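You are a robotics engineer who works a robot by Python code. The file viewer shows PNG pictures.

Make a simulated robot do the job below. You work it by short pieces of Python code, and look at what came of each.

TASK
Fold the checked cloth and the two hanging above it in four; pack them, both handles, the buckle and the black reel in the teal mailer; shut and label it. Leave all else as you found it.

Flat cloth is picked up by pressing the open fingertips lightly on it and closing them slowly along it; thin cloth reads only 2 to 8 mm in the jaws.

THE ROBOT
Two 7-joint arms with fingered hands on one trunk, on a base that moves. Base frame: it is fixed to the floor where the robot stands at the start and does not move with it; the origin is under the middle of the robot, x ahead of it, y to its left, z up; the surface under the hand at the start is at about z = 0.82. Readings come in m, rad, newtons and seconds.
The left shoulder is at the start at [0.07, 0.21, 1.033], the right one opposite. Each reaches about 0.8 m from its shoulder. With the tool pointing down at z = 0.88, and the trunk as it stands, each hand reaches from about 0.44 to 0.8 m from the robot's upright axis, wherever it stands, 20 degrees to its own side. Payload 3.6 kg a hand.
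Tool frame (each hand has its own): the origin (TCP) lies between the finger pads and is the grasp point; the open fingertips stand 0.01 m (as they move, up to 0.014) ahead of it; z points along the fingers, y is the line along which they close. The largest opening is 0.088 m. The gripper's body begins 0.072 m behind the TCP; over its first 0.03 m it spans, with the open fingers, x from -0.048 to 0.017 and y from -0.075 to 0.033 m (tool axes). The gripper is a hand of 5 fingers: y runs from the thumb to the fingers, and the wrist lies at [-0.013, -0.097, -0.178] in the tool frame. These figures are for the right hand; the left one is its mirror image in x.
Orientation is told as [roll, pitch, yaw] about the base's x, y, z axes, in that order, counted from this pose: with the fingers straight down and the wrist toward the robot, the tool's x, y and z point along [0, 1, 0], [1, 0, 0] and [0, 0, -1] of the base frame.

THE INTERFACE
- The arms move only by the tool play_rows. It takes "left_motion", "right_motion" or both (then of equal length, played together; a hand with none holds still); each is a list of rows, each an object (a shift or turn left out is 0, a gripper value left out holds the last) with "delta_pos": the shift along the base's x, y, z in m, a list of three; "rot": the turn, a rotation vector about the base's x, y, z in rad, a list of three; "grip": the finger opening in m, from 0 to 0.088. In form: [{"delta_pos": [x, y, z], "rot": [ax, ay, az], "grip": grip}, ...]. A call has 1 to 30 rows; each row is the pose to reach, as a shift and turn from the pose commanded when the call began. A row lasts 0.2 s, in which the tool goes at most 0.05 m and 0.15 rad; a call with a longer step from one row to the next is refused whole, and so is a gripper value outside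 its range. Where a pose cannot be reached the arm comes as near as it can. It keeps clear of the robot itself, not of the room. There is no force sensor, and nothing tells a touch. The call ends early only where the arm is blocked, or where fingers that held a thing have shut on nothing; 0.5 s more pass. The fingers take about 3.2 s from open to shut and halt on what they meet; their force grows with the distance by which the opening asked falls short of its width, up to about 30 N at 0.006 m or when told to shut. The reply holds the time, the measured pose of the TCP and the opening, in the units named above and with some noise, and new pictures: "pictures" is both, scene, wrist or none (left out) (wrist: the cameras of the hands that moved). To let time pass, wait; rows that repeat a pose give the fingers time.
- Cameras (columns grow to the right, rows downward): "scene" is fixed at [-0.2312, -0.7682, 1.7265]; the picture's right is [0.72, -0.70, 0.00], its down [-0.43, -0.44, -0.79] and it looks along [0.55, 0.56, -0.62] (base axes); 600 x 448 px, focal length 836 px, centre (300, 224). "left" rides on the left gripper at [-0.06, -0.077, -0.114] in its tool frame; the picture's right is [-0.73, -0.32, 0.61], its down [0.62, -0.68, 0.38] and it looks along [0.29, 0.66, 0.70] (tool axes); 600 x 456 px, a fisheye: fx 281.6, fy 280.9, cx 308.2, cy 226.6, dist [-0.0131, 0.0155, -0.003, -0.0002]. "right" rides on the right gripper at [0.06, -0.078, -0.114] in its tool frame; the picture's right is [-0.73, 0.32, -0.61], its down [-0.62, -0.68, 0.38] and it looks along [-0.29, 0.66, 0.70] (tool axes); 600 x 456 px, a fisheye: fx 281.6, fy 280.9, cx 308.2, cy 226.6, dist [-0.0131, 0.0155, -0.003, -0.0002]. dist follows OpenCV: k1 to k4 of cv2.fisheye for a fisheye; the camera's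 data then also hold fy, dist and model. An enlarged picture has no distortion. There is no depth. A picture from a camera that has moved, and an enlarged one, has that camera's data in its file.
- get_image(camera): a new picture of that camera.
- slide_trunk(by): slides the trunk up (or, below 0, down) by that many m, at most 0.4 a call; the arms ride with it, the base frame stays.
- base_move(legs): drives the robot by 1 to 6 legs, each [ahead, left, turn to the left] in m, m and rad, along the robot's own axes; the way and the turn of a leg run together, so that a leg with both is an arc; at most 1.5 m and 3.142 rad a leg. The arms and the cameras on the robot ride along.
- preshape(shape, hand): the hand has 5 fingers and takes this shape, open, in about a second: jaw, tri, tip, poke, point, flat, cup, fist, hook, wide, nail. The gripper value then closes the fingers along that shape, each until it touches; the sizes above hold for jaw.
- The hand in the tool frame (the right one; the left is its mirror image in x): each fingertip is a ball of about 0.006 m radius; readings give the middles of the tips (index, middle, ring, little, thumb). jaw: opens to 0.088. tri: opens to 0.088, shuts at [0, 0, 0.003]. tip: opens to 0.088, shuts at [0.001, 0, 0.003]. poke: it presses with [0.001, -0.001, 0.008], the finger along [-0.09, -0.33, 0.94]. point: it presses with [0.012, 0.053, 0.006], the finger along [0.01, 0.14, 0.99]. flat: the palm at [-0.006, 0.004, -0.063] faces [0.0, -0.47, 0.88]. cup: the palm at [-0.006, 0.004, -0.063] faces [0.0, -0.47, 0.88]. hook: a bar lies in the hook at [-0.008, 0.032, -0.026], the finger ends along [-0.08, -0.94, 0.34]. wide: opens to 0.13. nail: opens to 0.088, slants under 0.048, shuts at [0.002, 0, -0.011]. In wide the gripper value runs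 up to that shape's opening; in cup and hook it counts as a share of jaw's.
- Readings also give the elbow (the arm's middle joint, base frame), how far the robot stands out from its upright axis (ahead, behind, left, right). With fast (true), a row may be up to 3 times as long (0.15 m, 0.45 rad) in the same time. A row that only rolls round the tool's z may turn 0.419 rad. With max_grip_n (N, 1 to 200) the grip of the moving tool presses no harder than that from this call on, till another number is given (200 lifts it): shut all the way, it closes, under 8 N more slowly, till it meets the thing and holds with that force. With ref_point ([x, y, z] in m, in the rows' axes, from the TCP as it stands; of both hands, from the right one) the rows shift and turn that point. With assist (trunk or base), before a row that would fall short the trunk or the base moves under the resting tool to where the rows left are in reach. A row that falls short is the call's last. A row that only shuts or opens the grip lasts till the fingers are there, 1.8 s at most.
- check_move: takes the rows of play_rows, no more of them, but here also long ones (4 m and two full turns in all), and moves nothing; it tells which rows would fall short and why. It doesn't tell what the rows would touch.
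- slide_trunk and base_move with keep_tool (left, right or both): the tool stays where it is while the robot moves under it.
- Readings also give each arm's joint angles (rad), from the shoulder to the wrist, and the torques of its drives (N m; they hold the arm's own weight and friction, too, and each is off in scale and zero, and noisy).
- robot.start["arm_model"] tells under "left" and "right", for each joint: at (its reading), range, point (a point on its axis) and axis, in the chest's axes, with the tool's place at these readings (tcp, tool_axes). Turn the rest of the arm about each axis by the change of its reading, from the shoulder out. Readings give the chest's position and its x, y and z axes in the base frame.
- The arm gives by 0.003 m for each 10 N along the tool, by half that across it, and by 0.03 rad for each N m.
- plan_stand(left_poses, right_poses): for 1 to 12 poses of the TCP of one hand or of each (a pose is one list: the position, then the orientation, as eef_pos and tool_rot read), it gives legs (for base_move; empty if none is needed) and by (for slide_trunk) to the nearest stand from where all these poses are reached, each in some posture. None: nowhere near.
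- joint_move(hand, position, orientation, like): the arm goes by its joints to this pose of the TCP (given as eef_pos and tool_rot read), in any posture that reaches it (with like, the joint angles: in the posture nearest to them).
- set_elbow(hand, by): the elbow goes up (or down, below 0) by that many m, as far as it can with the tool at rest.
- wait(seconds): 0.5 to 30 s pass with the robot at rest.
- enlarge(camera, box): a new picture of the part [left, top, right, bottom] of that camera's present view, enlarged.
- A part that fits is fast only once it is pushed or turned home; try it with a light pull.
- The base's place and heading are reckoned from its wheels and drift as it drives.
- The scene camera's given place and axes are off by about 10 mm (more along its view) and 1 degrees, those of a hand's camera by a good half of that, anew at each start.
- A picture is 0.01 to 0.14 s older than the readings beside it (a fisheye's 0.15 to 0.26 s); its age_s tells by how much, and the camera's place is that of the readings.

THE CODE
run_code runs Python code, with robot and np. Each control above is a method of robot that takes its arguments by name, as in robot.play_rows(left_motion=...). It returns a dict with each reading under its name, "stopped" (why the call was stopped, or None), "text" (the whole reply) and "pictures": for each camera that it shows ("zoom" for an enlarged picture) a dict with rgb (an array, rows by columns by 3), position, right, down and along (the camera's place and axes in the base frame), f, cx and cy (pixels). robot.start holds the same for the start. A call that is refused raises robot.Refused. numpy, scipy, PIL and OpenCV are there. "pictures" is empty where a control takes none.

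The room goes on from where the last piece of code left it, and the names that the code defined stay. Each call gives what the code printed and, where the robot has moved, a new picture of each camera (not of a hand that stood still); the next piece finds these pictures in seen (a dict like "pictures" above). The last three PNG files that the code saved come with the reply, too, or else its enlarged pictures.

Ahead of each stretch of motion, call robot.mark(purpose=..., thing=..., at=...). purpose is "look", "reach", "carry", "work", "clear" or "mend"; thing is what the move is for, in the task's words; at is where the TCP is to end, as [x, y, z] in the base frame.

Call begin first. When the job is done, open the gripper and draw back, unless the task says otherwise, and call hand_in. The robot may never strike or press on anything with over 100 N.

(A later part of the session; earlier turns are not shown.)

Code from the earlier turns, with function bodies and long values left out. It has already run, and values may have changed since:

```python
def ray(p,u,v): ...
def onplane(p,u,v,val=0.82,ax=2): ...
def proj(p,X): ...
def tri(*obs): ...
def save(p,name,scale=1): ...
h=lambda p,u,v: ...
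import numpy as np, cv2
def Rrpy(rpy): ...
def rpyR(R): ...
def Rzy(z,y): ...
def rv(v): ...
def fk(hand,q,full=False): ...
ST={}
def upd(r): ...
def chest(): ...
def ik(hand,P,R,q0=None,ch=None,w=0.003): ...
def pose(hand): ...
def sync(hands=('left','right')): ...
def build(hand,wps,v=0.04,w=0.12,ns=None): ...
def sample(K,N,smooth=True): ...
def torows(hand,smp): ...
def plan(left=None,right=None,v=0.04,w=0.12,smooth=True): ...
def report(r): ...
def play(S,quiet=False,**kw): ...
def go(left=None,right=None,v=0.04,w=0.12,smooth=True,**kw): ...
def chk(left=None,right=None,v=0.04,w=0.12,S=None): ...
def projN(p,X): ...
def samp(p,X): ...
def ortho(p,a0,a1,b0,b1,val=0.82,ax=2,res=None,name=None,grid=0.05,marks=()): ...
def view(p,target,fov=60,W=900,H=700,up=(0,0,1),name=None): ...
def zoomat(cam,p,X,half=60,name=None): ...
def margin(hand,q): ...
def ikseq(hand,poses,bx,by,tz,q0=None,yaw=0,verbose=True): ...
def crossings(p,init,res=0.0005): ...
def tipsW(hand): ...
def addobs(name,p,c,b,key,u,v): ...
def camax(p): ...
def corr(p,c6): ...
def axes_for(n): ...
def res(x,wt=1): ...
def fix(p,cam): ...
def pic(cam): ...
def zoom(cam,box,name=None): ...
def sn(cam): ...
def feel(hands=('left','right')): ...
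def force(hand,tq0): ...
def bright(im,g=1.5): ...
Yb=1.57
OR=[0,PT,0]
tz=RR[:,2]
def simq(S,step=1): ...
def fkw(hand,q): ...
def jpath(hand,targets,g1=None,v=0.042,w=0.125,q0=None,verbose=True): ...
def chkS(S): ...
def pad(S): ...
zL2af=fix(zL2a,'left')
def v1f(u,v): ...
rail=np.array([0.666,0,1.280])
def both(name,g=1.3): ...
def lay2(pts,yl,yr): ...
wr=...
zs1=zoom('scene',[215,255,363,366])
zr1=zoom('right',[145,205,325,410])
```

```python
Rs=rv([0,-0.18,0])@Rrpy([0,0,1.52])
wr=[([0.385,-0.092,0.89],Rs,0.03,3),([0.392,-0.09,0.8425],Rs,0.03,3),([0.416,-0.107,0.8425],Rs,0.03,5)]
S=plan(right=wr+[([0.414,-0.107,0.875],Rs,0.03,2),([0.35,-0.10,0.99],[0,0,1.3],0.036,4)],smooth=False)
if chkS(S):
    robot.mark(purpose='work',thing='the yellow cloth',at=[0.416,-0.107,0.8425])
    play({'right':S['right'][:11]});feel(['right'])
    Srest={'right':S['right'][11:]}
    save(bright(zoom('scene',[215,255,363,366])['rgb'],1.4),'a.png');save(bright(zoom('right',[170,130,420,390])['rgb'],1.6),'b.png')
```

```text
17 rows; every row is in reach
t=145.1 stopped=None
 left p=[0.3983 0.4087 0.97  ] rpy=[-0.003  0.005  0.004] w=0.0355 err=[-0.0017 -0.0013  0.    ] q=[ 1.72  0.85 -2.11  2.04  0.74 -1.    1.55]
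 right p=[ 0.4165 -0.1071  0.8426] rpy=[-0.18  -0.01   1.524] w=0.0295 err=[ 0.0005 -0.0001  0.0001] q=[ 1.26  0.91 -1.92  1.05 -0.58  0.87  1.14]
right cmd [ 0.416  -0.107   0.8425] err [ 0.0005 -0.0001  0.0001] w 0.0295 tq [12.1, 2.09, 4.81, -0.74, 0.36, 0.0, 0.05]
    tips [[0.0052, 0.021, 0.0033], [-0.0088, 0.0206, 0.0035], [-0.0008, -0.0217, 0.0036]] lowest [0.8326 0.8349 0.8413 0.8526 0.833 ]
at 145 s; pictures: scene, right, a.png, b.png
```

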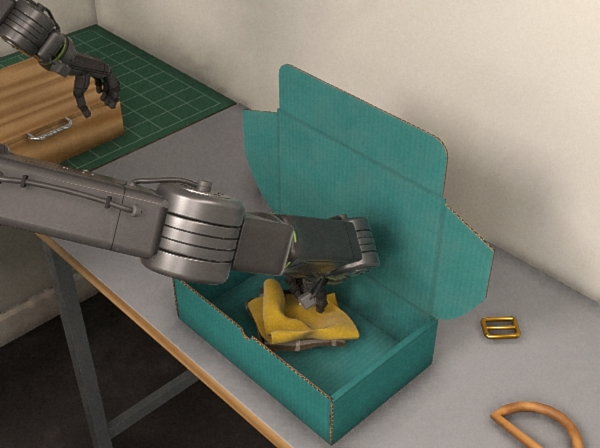

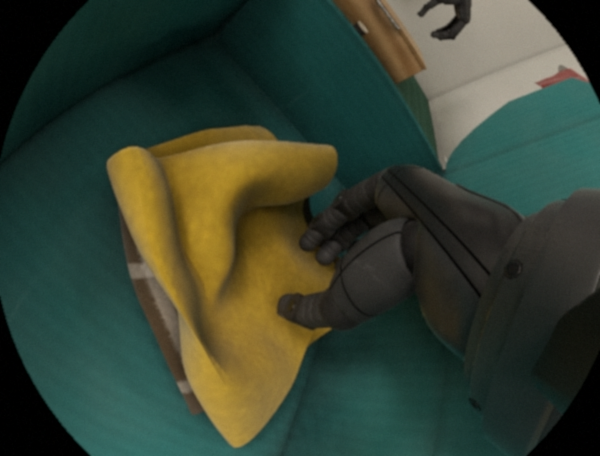

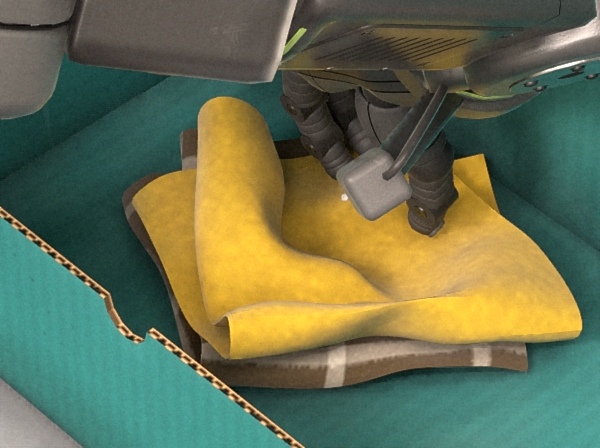

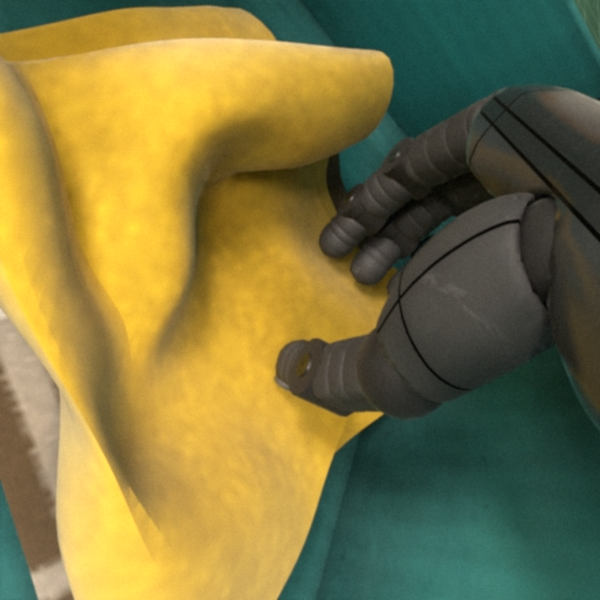

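```python
robot.mark(purpose='clear',thing='the yellow cloth',at=[0.35,-0.10,0.99])
play(Srest)
zs1=zoom('scene',[225,260,373,371]);save(bright(zs1['rgb'],1.4),'a.png')
zr1=zoom('right',[145,215,325,420]);save(bright(zr1['rgb'],1.6),'b.png');save(bright(ortho(zr1,0.25,0.48,-0.24,0.03,val=0.84,grid=0.02),1.6),'c.png')
```

```text
t=147.0 stopped=None
 left p=[0.3987 0.4084 0.9699] rpy=[-0.002  0.005  0.004] w=0.0355 err=[-0.0013 -0.0016 -0.0001] q=[ 1.72  0.85 -2.11  2.04  0.74 -1.    1.54]
 right p=[ 0.3502 -0.0999  0.99  ] rpy=[-0.002 -0.002  1.297] w=0.0344 err=[0.0002 0.0001 0.    ] q=[ 1.81  1.27 -2.14  1.66 -0.87  0.92  1.87]
at 147 s; pictures: scene, right, a.png, b.png, c.png
```

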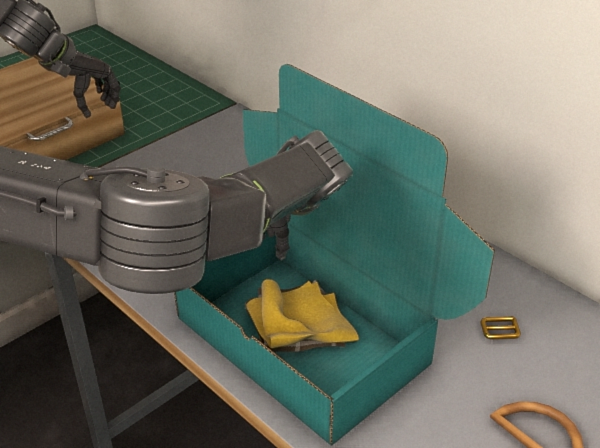

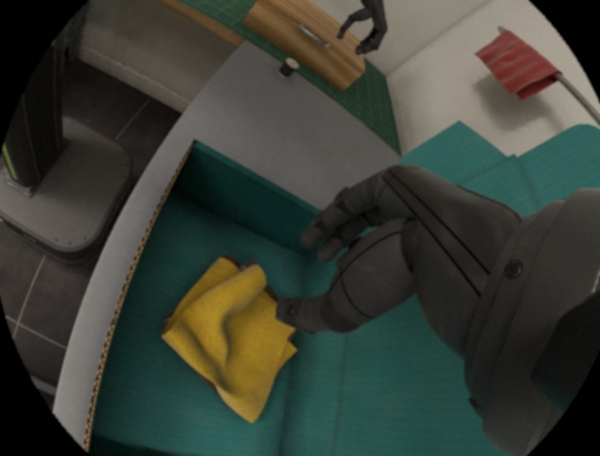

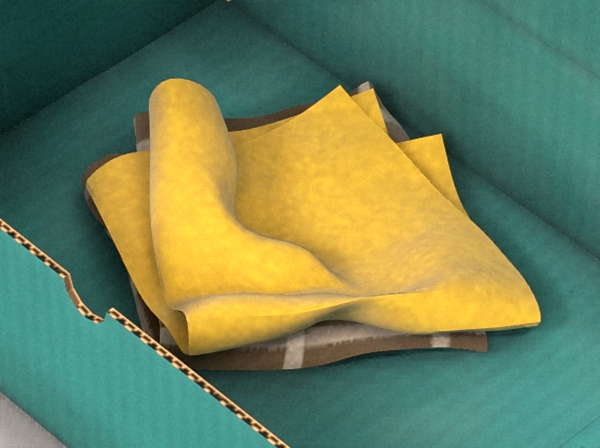

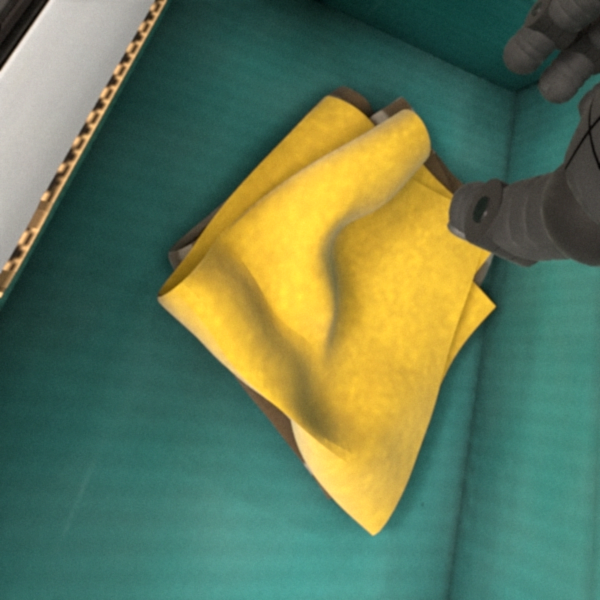

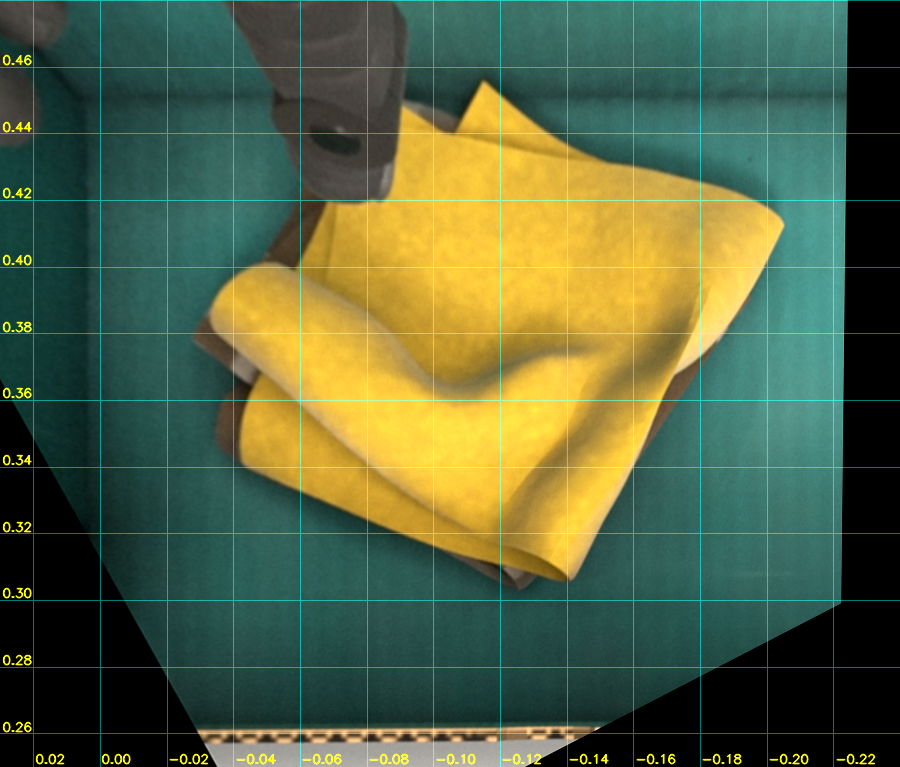

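```python
O=[0,0,1.2]
wr=[([0.372,-0.10,0.925],O,0.066,6),([0.356,-0.095,0.88],O,0.066,3),([0.340,-0.089,0.853],O,0.066,3),([0.338,-0.088,0.8405],O,0.066,2)]
S=plan(right=wr+[([0.336,-0.087,0.88],O,0.066,3),([0.35,-0.09,0.99],[0,0,1.25],0.04,4)])
if chkS(S):
    robot.mark(purpose='work',thing='the yellow cloth',at=[0.338,-0.088,0.8405])
    play({'right':S['right'][:14]});feel(['right'])
    save(bright(zoom('right',[170,130,420,390])['rgb'],1.6),'c.png')
    robot.mark(purpose='clear',thing='the yellow cloth',at=[0.35,-0.09,0.99])
    play({'right':S['right'][14:]})
    zs1=zoom('scene',[225,260,373,371]);save(bright(zs1['rgb'],1.4),'a.png')
    zr1=zoom('right',[145,215,325,420]);save(bright(ortho(zr1,0.25,0.48,-0.24,0.03,val=0.84,grid=0.02),1.6),'b.png')
```

```text
21 rows; every row is in reach
t=150.3 stopped=None
 left p=[0.3983 0.4088 0.97  ] rpy=[-0.003  0.005  0.004] w=0.0355 err=[-0.0017 -0.0012  0.    ] q=[ 1.72  0.85 -2.11  2.04  0.74 -1.    1.55]
 right p=[ 0.3387 -0.0873  0.8413] rpy=[ 0.002 -0.002  1.206] w=0.0446 err=[0.0007 0.0007 0.0008] q=[ 1.39  1.12 -2.13  1.49 -0.68  0.56  1.61]
right cmd [ 0.338  -0.088   0.8405] err [0.0007 0.0007 0.0008] w 0.0446 tq [9.07, 2.09, 4.35, 0.15, 0.09, 0.0, 0.08]
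    tips [[0.005, 0.0284, 0.0034], [-0.0098, 0.0303, 0.0026], [-0.0004, -0.0263, 0.0027]] lowest [0.832  0.8327 0.8341 0.8453 0.8325]
t=152.8 stopped=None
 left p=[0.3984 0.4085 0.97  ] rpy=[-0.003  0.005  0.004] w=0.0355 err=[-0.0016 -0.0015  0.    ] q=[ 1.72  0.85 -2.11  2.04  0.74 -1.    1.55]
 right p=[ 0.3504 -0.0904  0.9904] rpy=[-0.002  0.     1.248] w=0.0391 err=[ 0.0004 -0.0004  0.0004] q=[ 1.81  1.27 -2.14  1.7  -0.91  0.87  1.96]
at 153 s; pictures: scene, right, c.png, a.png, b.png
```

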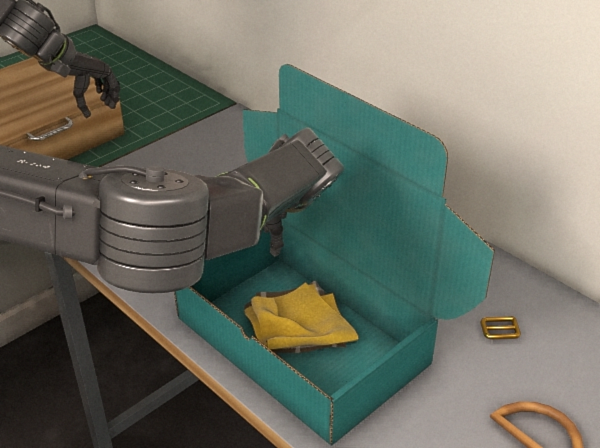

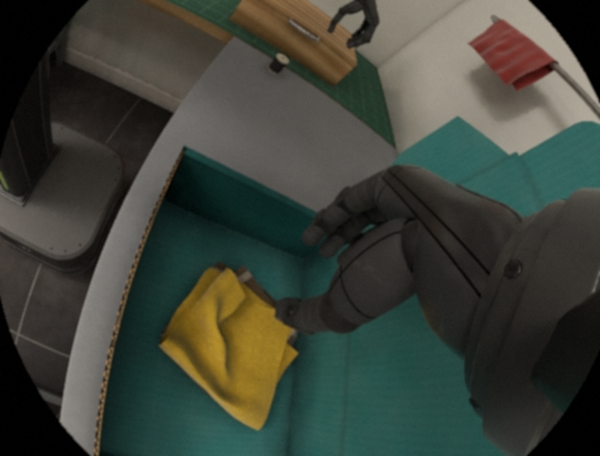

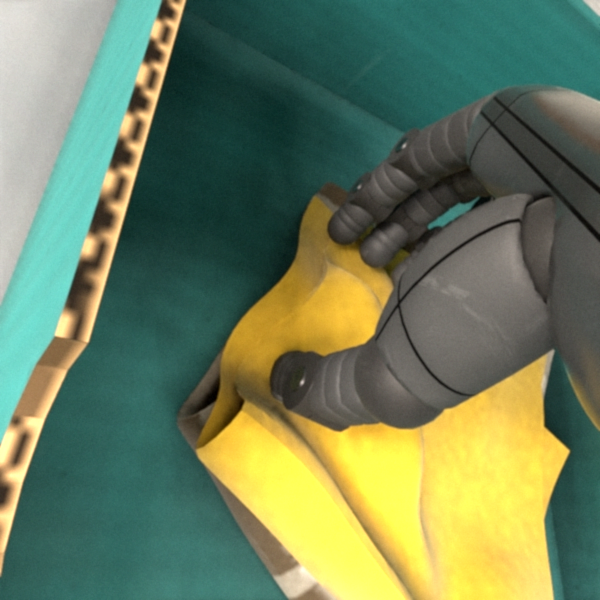

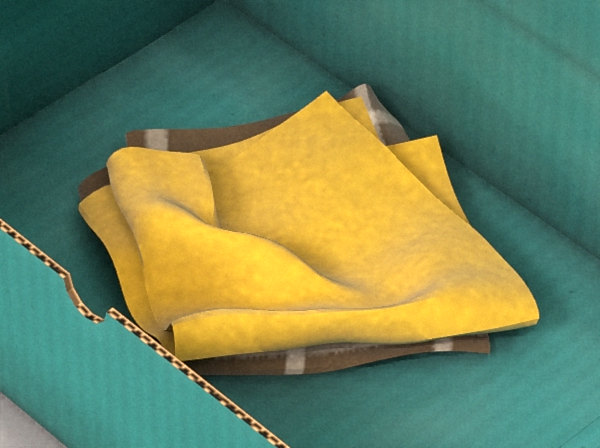

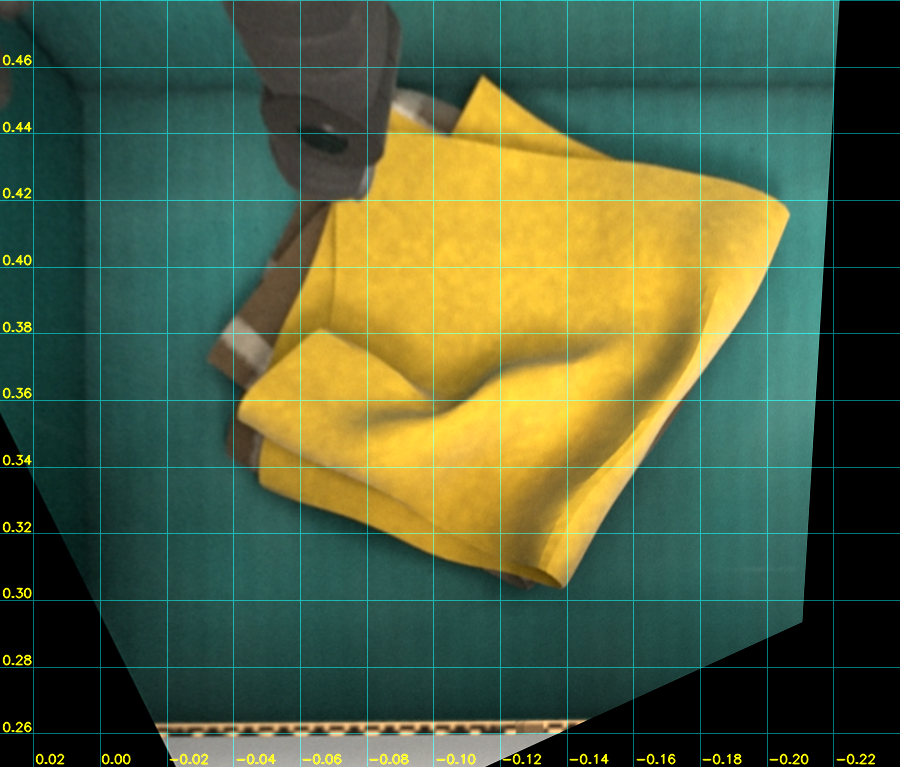

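```python
pz=zoom('right',[40,0,340,230]);save(bright(pz['rgb'],1.6),'a.png')
save(bright(ortho(pz,-0.5,0.8,-0.1,1.1,val=0.82,grid=0.1),1.5),'b.png')
save(bright(ortho(pz,-0.7,0.8,-0.3,1.1,val=0.1,grid=0.1),2),'c.png')
```

```text
at 153 s; pictures: a.png, b.png, c.png
```

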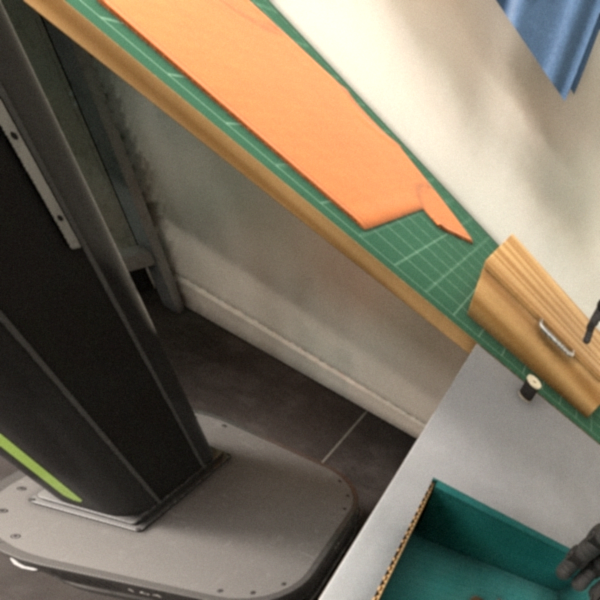

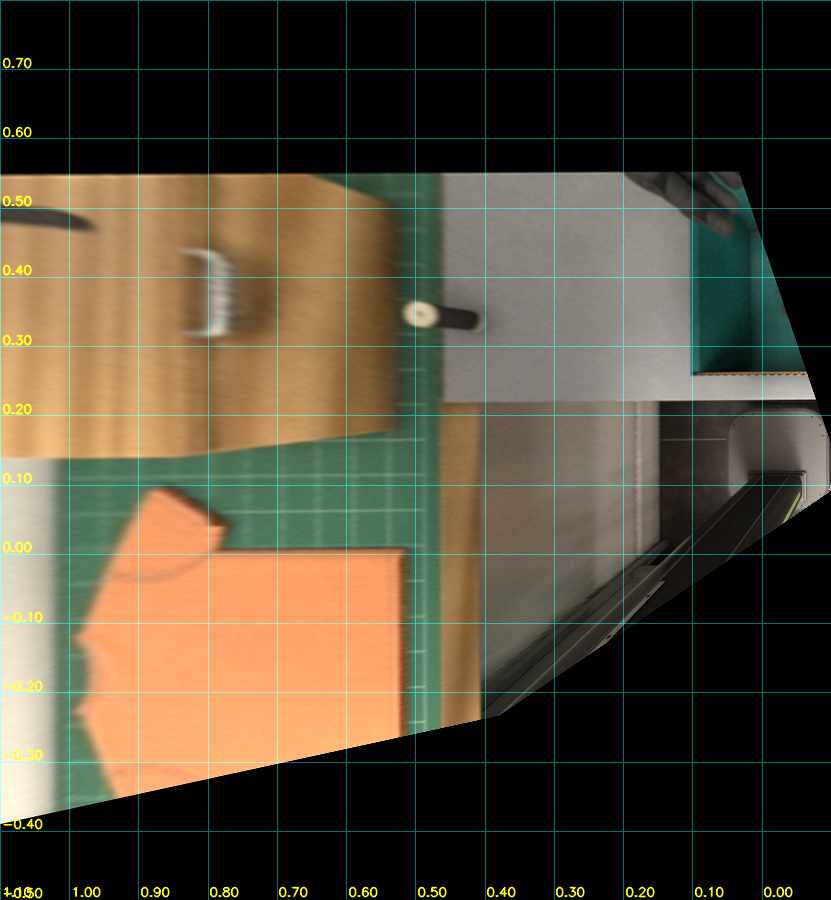

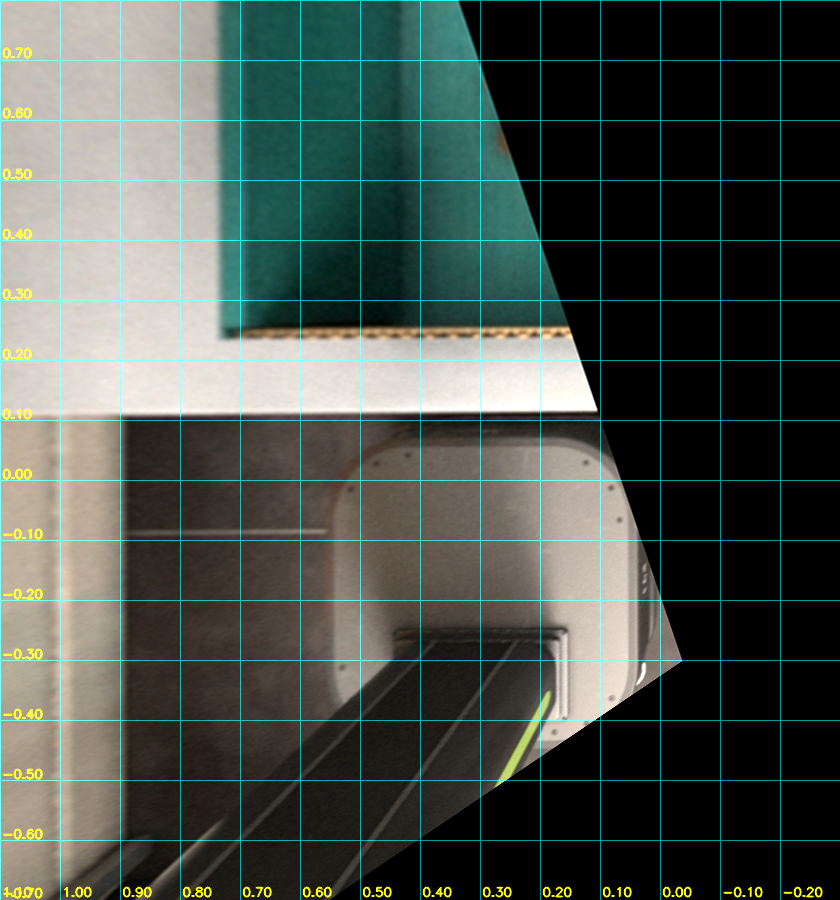

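```python
gl=rail+[0,0.524,0]-0.0015*tz;gr=rail+[0,0.334,0]-0.0015*tz
off=np.array([-0.07,0,0])
sr=jpath('right',[([0.39,0.10,1.2],[0,-0.65,0.5],[2.2,0.8,-2.2,2.2,0.1,-0.6,1.9]),(gr-0.07*tz+off,OR,[2.1,0.15,-2.0,1.7,0.3,-1.1,1.9])],0.036);fr=jpath.resample
sl=jpath('left',[([0.46,0.48,1.15],[0,-0.45,0],None),(gl-0.07*tz+off,OR,None)],0.036);fl=jpath.resample
n=max(len(sr),len(sl));S=dict(left=fl(n),right=fr(n));ok=chkS(S)
```

```text
target [0.39 0.1  1.2 ] [ 2.41  1.04 -2.42  2.35  0.24 -0.57  1.74] e0.0000 a0.000
target [0.536 0.334 1.319] [ 2.08 -0.03 -1.96  1.42  0.43 -1.3   1.87] e0.0000 a0.000
   [ 0.353 -0.051  1.012] [-0.03 -0.11  1.26] wr [ 0.32 -0.16  1.18] el [ 0.06 -0.26  1.27]
   [0.353 0.013 1.058] [-0.07 -0.31  1.25] wr [ 0.31 -0.13  1.2 ] el [ 0.06 -0.26  1.29]
   [0.351 0.073 1.117] [-0.07 -0.52  1.18] wr [ 0.28 -0.09  1.23] el [ 0.06 -0.26  1.3 ]
   [0.355 0.112 1.175] [-0.01 -0.67  0.95] wr [ 0.25 -0.05  1.26] el [ 0.06 -0.26  1.33]
   [0.372 0.114 1.199] [ 0.04 -0.68  0.67] wr [ 0.24 -0.02  1.28] el [ 0.07 -0.25  1.35]
   [0.397 0.096 1.199] [-0.02 -0.64  0.47] wr [0.24 0.01 1.28] el [ 0.09 -0.23  1.37]
   [0.45  0.094 1.223] [-0.18 -0.68  0.36] wr [0.27 0.05 1.3 ] el [ 0.12 -0.19  1.41]
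   [0.503 0.138 1.267] [-0.29 -0.79  0.32] wr [0.31 0.12 1.32] el [ 0.17 -0.12  1.43]
   [0.532 0.21  1.3  ] [-0.28 -0.91  0.26] wr [0.33 0.2  1.33] el [ 0.2  -0.05  1.43]
   [0.539 0.291 1.317] [-0.13 -0.99  0.12] wr [0.34 0.28 1.33] el [0.22 0.02 1.41]
target [0.46 0.48 1.15] [ 1.97  1.13 -1.99  2.11  0.6  -0.95  1.39] e0.0000 a0.000
target [0.536 0.524 1.319] [ 1.97  1.14 -1.82  1.88  0.15 -0.73  1.56] e0.0000 a0.000
   [0.414 0.426 1.004] [-0.   -0.07 -0.  ] wr [0.3  0.44 1.17] el [0.16 0.67 1.28]
   [0.439 0.458 1.074] [-0.   -0.24  0.01] wr [0.3  0.47 1.22] el [0.13 0.69 1.3 ]
   [0.46  0.481 1.146] [ 0.   -0.44  0.  ] wr [0.3  0.49 1.27] el [0.1  0.71 1.3 ]
   [0.492 0.484 1.215] [ 0.02 -0.67 -0.04] wr [0.31 0.5  1.29] el [0.1  0.71 1.31]
   [0.524 0.508 1.284] [ 0.01 -0.9  -0.02] wr [0.32 0.52 1.32] el [0.1  0.71 1.31]
20 rows; every row is in reach
at 153 s; pictures: scene
```

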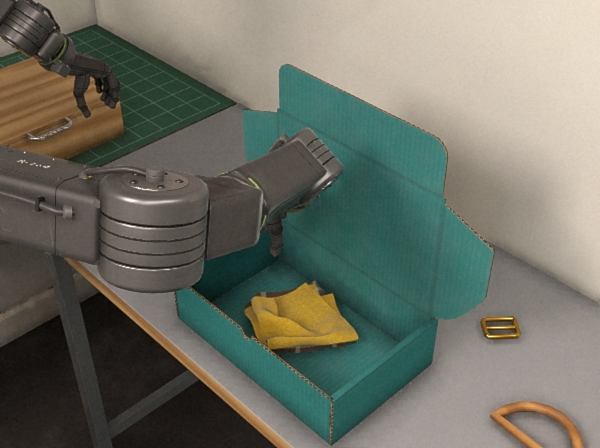

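```python
sr=jpath('right',[([0.40,0.17,1.21],[0,-0.7,0.6],[2.2,0.7,-2.2,2.2,0.1,-0.6,1.9]),(gr-0.07*tz+off,OR,[2.1,0.15,-2.0,1.7,0.3,-1.1,1.9])],0.036);fr=jpath.resample
n=max(len(sr),len(sl));S=dict(left=fl(n),right=fr(n))
if chkS(S) and all(not(P[0]>0.41 and P[1]<0.14 and P[2]<1.22) for P,R,g in S['right']):
    robot.mark(purpose='reach',thing='the red hanging cloth',at=list(gl))
    play(S)
    r=upd(robot.base_move(legs=[[0.07,0,0]]));sync();report(r);print(ST['robot x, y, heading'])
    L6=pic('left');R6=pic('right')
    za6=zoom('right',[10,75,90,155],'a.png');zb6=zoom('left',[525,65,600,145],'b.png');zc6=zoom('right',[240,270,340,370],'c.png')
```

```text
target [0.4  0.17 1.21] [ 2.26  0.86 -2.25  2.28  0.13 -0.61  1.89] e0.0000 a0.000
target [0.536 0.334 1.319] [ 2.08 -0.03 -1.96  1.42  0.43 -1.3   1.87] e0.0000 a0.000
   [ 0.355 -0.058  1.008] [-0.03 -0.09  1.25] wr [ 0.32 -0.17  1.18] el [ 0.07 -0.26  1.27]
   [0.36  0.011 1.057] [-0.07 -0.3   1.24] wr [ 0.31 -0.12  1.2 ] el [ 0.07 -0.26  1.28]
   [0.362 0.07  1.11 ] [-0.08 -0.48  1.19] wr [ 0.3  -0.08  1.22] el [ 0.07 -0.26  1.3 ]
   [0.365 0.122 1.166] [-0.05 -0.65  1.05] wr [ 0.28 -0.04  1.25] el [ 0.08 -0.25  1.32]
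   [0.381 0.158 1.207] [ 0.02 -0.73  0.8 ] wr [0.26 0.01 1.28] el [ 0.11 -0.23  1.35]
   [0.403 0.171 1.208] [-0.01 -0.69  0.58] wr [0.25 0.06 1.28] el [ 0.14 -0.19  1.38]
   [0.454 0.188 1.226] [-0.13 -0.73  0.45] wr [0.28 0.11 1.29] el [ 0.17 -0.13  1.41]
   [0.505 0.233 1.269] [-0.19 -0.85  0.32] wr [0.31 0.19 1.31] el [ 0.2  -0.06  1.42]
   [0.532 0.298 1.307] [-0.1  -0.97  0.14] wr [0.33 0.28 1.33] el [0.22 0.02 1.41]
18 rows; every row is in reach
t=157.1 stopped=None
 left p=[0.5345 0.5228 1.3186] rpy=[-0.005 -0.997  0.003] w=0.0355 err=[-0.0013 -0.0012 -0.    ] q=[ 1.99  1.14 -1.83  1.9   0.17 -0.74  1.55]
 right p=[0.5363 0.3345 1.3184] rpy=[ 0.005 -1.    -0.005] w=0.0372 err=[ 0.0005  0.0005 -0.0002] q=[ 2.12 -0.04 -1.99  1.43  0.46 -1.29  1.91]
t=159.0 stopped=None
 left p=[0.6019 0.5241 1.3194] rpy=[-0.009 -0.996  0.007] w=0.0355 err=[0. 0. 0.] q=[ 1.99  1.15 -1.83  1.9   0.17 -0.74  1.55]
 right p=[0.6039 0.3356 1.3199] rpy=[ 0.003 -1.002 -0.003] w=0.0372 err=[0. 0. 0.] q=[ 2.12 -0.04 -1.99  1.43  0.46 -1.29  1.91]
[-0.0447, 0.2342, 0.001]
at 159 s; pictures: scene, right, left, a.png, b.png, c.png
```

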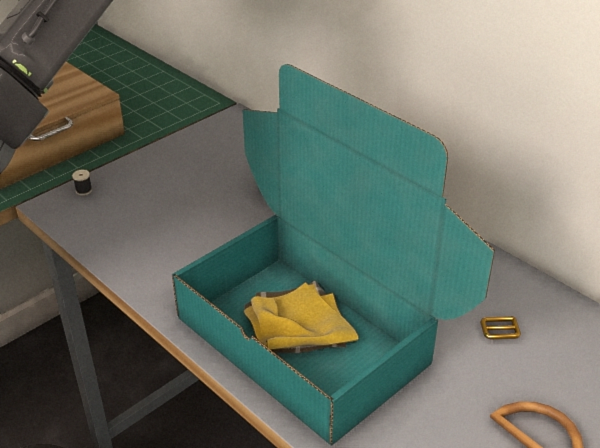

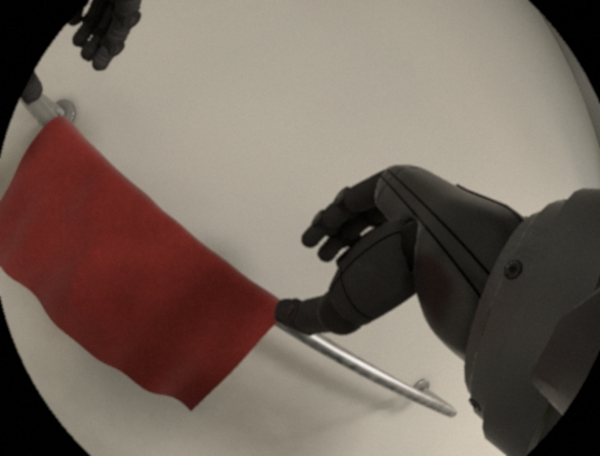

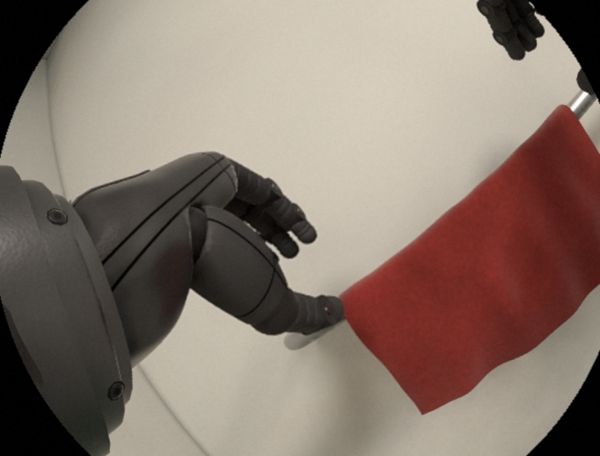

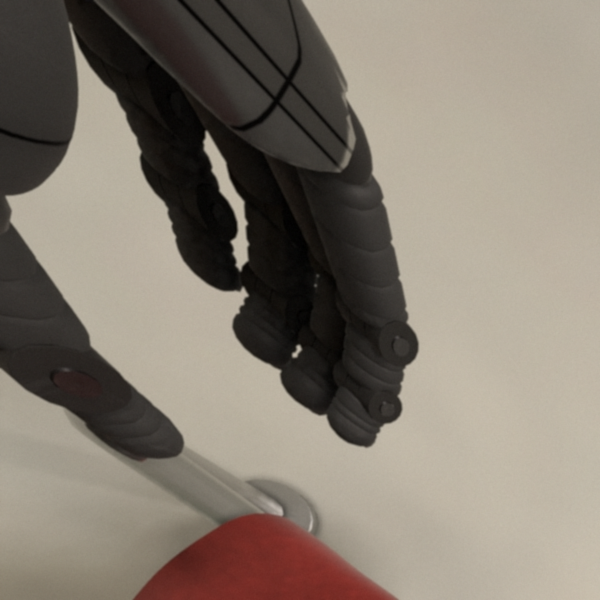

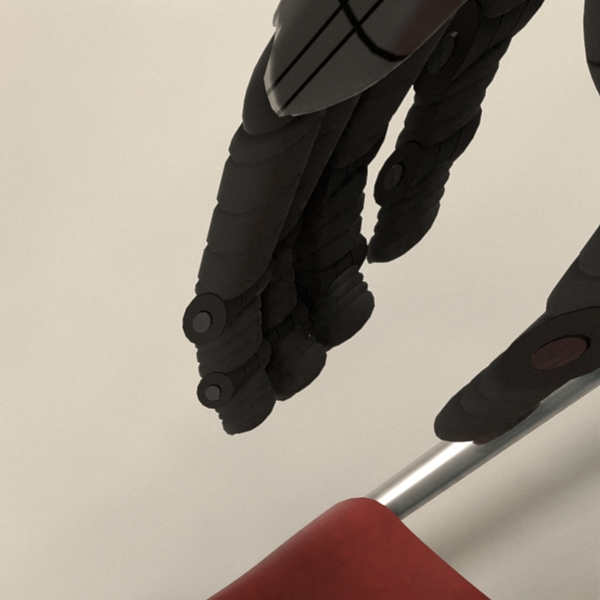

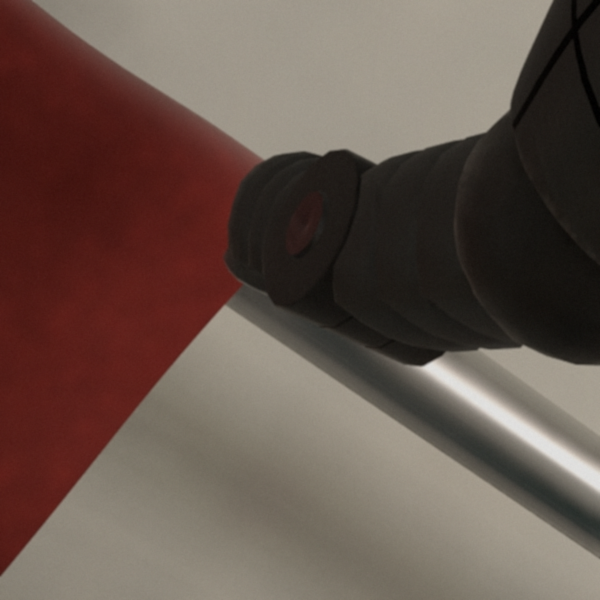

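```python
for (p,u,v),sg in [((zb6,400,518),-1),((zb6,500,452),-1),((zb6,365,497),1),((zb6,440,441),1),((zc6,228,304),-1),((zc6,600,558),-1),((zc6,480,349),1),((zc6,600,432),1),((za6,220,523),-1)]:
    d=ray(p,u,v)[[0,2]];d/=np.linalg.norm(d);n_=np.array([-d[1],d[0]]);o=np.array(p['position'])[[0,2]]
    print(round(n_@np.array([0.6659,1.2801])+sg*0.0072-n_@o,4),end=' ')
zl=zoom('left',[380,380,460,440]);zr=zoom('right',[150,375,230,435])
print()
print('BL',tri((L6,423,414.5),(zL2af,189,535)),'BR',tri((R6,192,410),(zL2af,494,304)))
print('ends',onplane(za6,240,520,0.658,0),onplane(zb6,390,510,0.658,0))
za=zoom('right',[0,230,60,300],'a.png');zb=zoom('left',[540,240,600,310],'b.png');save(zl,'c.png')
print('wall bracket',onplane(R6,422,385,0.748,0))
```

```text
-0.0022 -0.0017 -0.0021 -0.003 -0.0029 -0.0033 -0.0044 -0.0049 -0.0025 
BL (array([0.66  , 0.5493, 1.1635]), [0.0004, 0.0004]) BR (array([0.666 , 0.3155, 1.1663]), [0.0011, 0.0011])
ends [0.658  0.548  1.2823] [0.658  0.3073 1.281 ]
wall bracket [ 0.748  -0.0125  1.2942]
at 159 s; pictures: a.png, b.png, c.png
```

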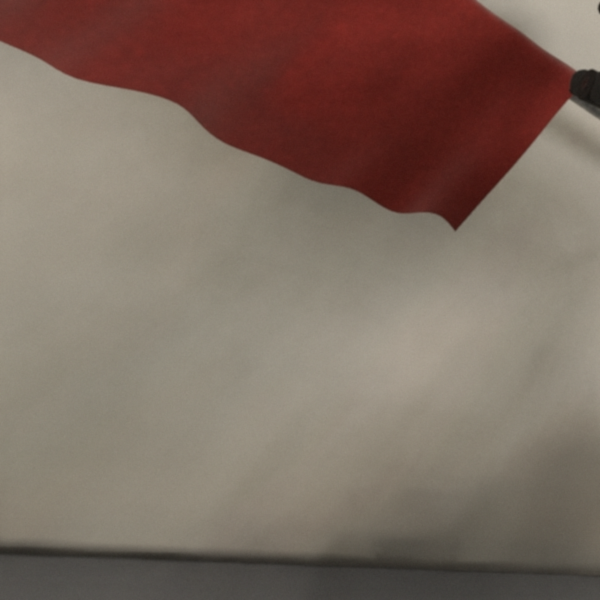

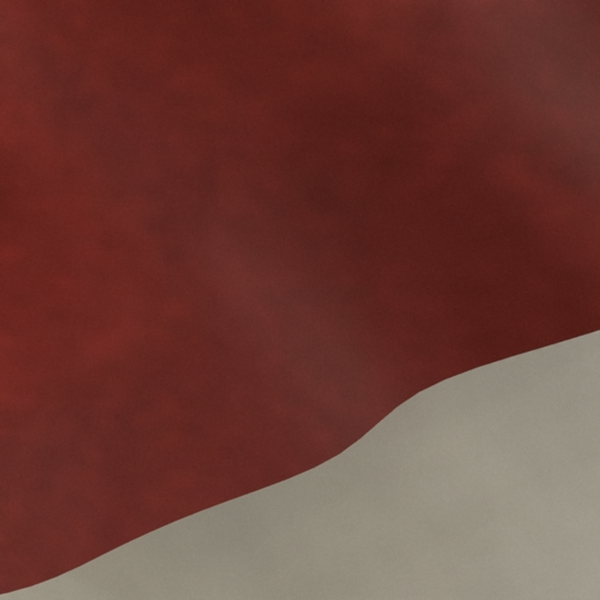

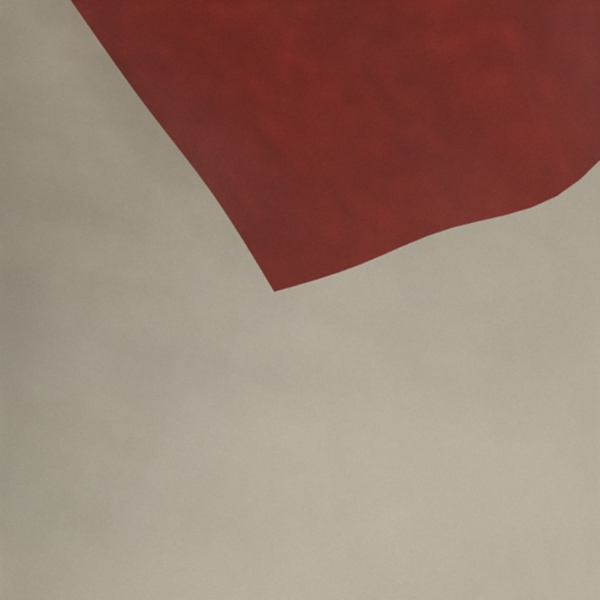

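```python
OR=[0,-0.88,0];tz=Rrpy(OR)[:,2];rail=np.array([0.666,0,1.2833])
gl=rail+[0,0.523,0]-0.0015*tz;gr=rail+[0,0.333,0]-0.0015*tz
S=plan(left=[(gl-0.025*tz,OR,0.036,2),(gl,OR,0.036,3)],right=[(gr-0.025*tz,OR,0.036,2),(gr,OR,0.036,3)])
if chkS(S):
    play(S,quiet=True)
    robot.mark(purpose='work',thing='the red hanging cloth',at=list(gl-0.024*tz))
    r=go(left=[(None,None,0.0,1),(None,None,0.0,3)],right=[(None,None,0.0,1),(None,None,0.0,3)],quiet=True,max_grip_n=4);feel()
    both('a.png')
```

```text
5 rows; every row is in reach
left cmd [0.6648 0.523  1.2843] err [ 0.0001 -0.0015  0.0025] w 0.0067 tq [11.52, -1.11, 3.39, 1.84, 0.14, -0.06, 0.43]
    tips [[-0.0057, 0.01, 0.004], [0.009, 0.0109, 0.0047], [0.0, -0.0177, 0.0028]] lowest [1.286  1.2863 1.2879 1.2887 1.2653]
right cmd [0.6648 0.333  1.2843] err [-0.0002 -0.0021  0.002 ] w 0.0059 tq [12.08, 1.01, 3.67, -0.9, 0.33, -0.1, 0.1]
    tips [[0.0051, 0.0104, 0.0042], [-0.0102, 0.0112, 0.0053], [-0.0005, -0.0179, 0.0037]] lowest [1.2857 1.2856 1.287  1.2889 1.2641]
at 164 s; pictures: scene, right, left, a.png
```

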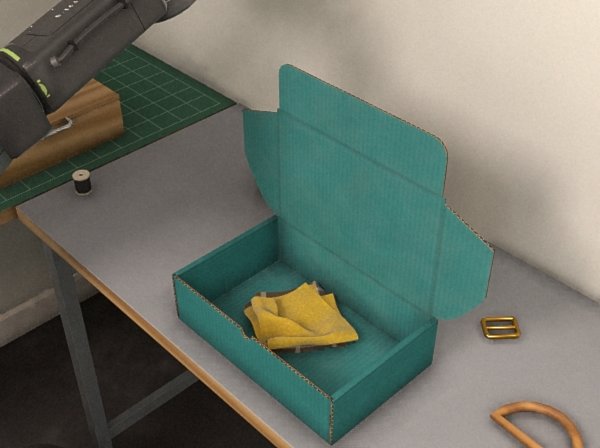

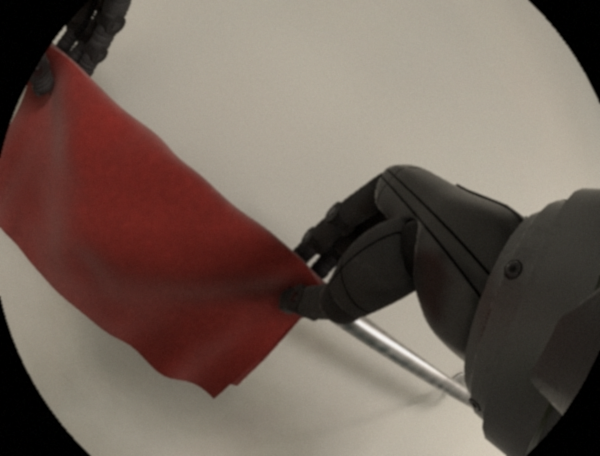

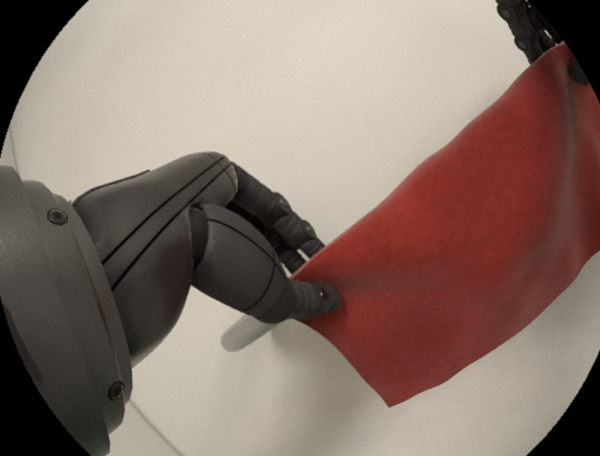

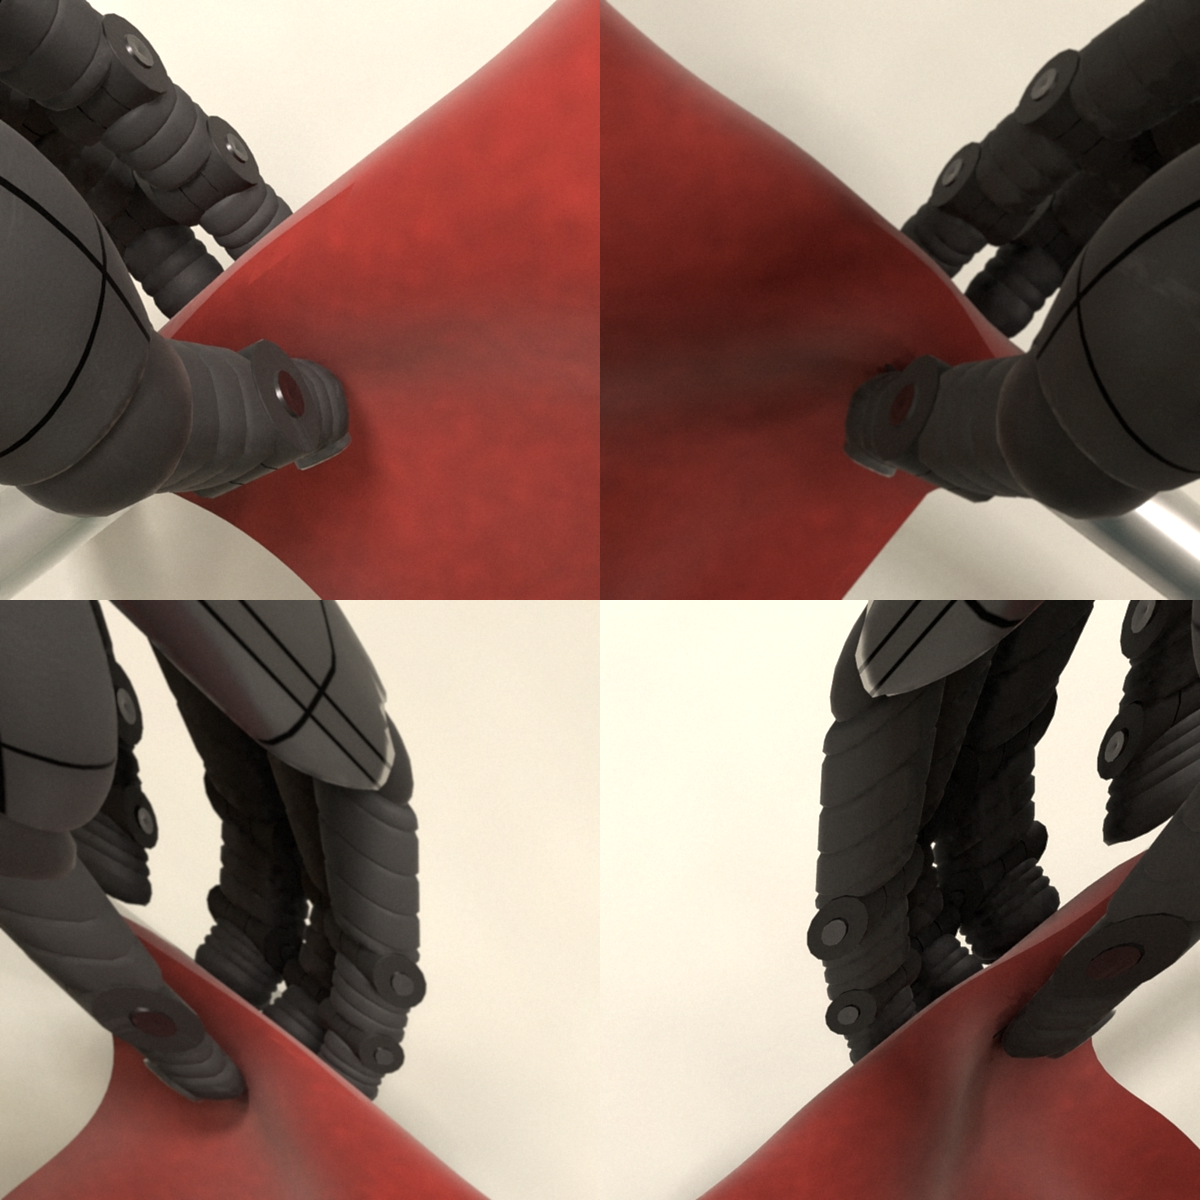

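```python
r=go(left=[(gl-0.024*tz,OR,0.0,12)],right=[(gr-0.024*tz,OR,0.0,12)],quiet=True);feel()
both('a.png')
```

```text
left cmd [0.6463 0.523  1.2995] err [ 0.0014 -0.0014 -0.    ] w 0.003 tq [15.18, -0.75, 5.24, 1.54, -0.42, -0.01, 0.42]
    tips [[-0.0046, 0.0042, 0.0029], [0.0094, 0.0045, 0.0031], [0.0003, -0.0099, 0.0013]] lowest [1.2949 1.295  1.2964 1.3    1.285 ]
right cmd [0.6463 0.333  1.2995] err [ 0.0011 -0.0018 -0.001 ] w 0.0051 tq [16.16, 1.67, 5.75, -0.73, -0.67, -0.1, 0.09]
    tips [[0.0041, 0.004, 0.0032], [-0.0103, 0.0063, 0.0031], [0.0001, -0.0093, 0.0014]] lowest [1.2936 1.2954 1.2978 1.3011 1.2844]
at 169 s; pictures: scene, right, left, a.png
```

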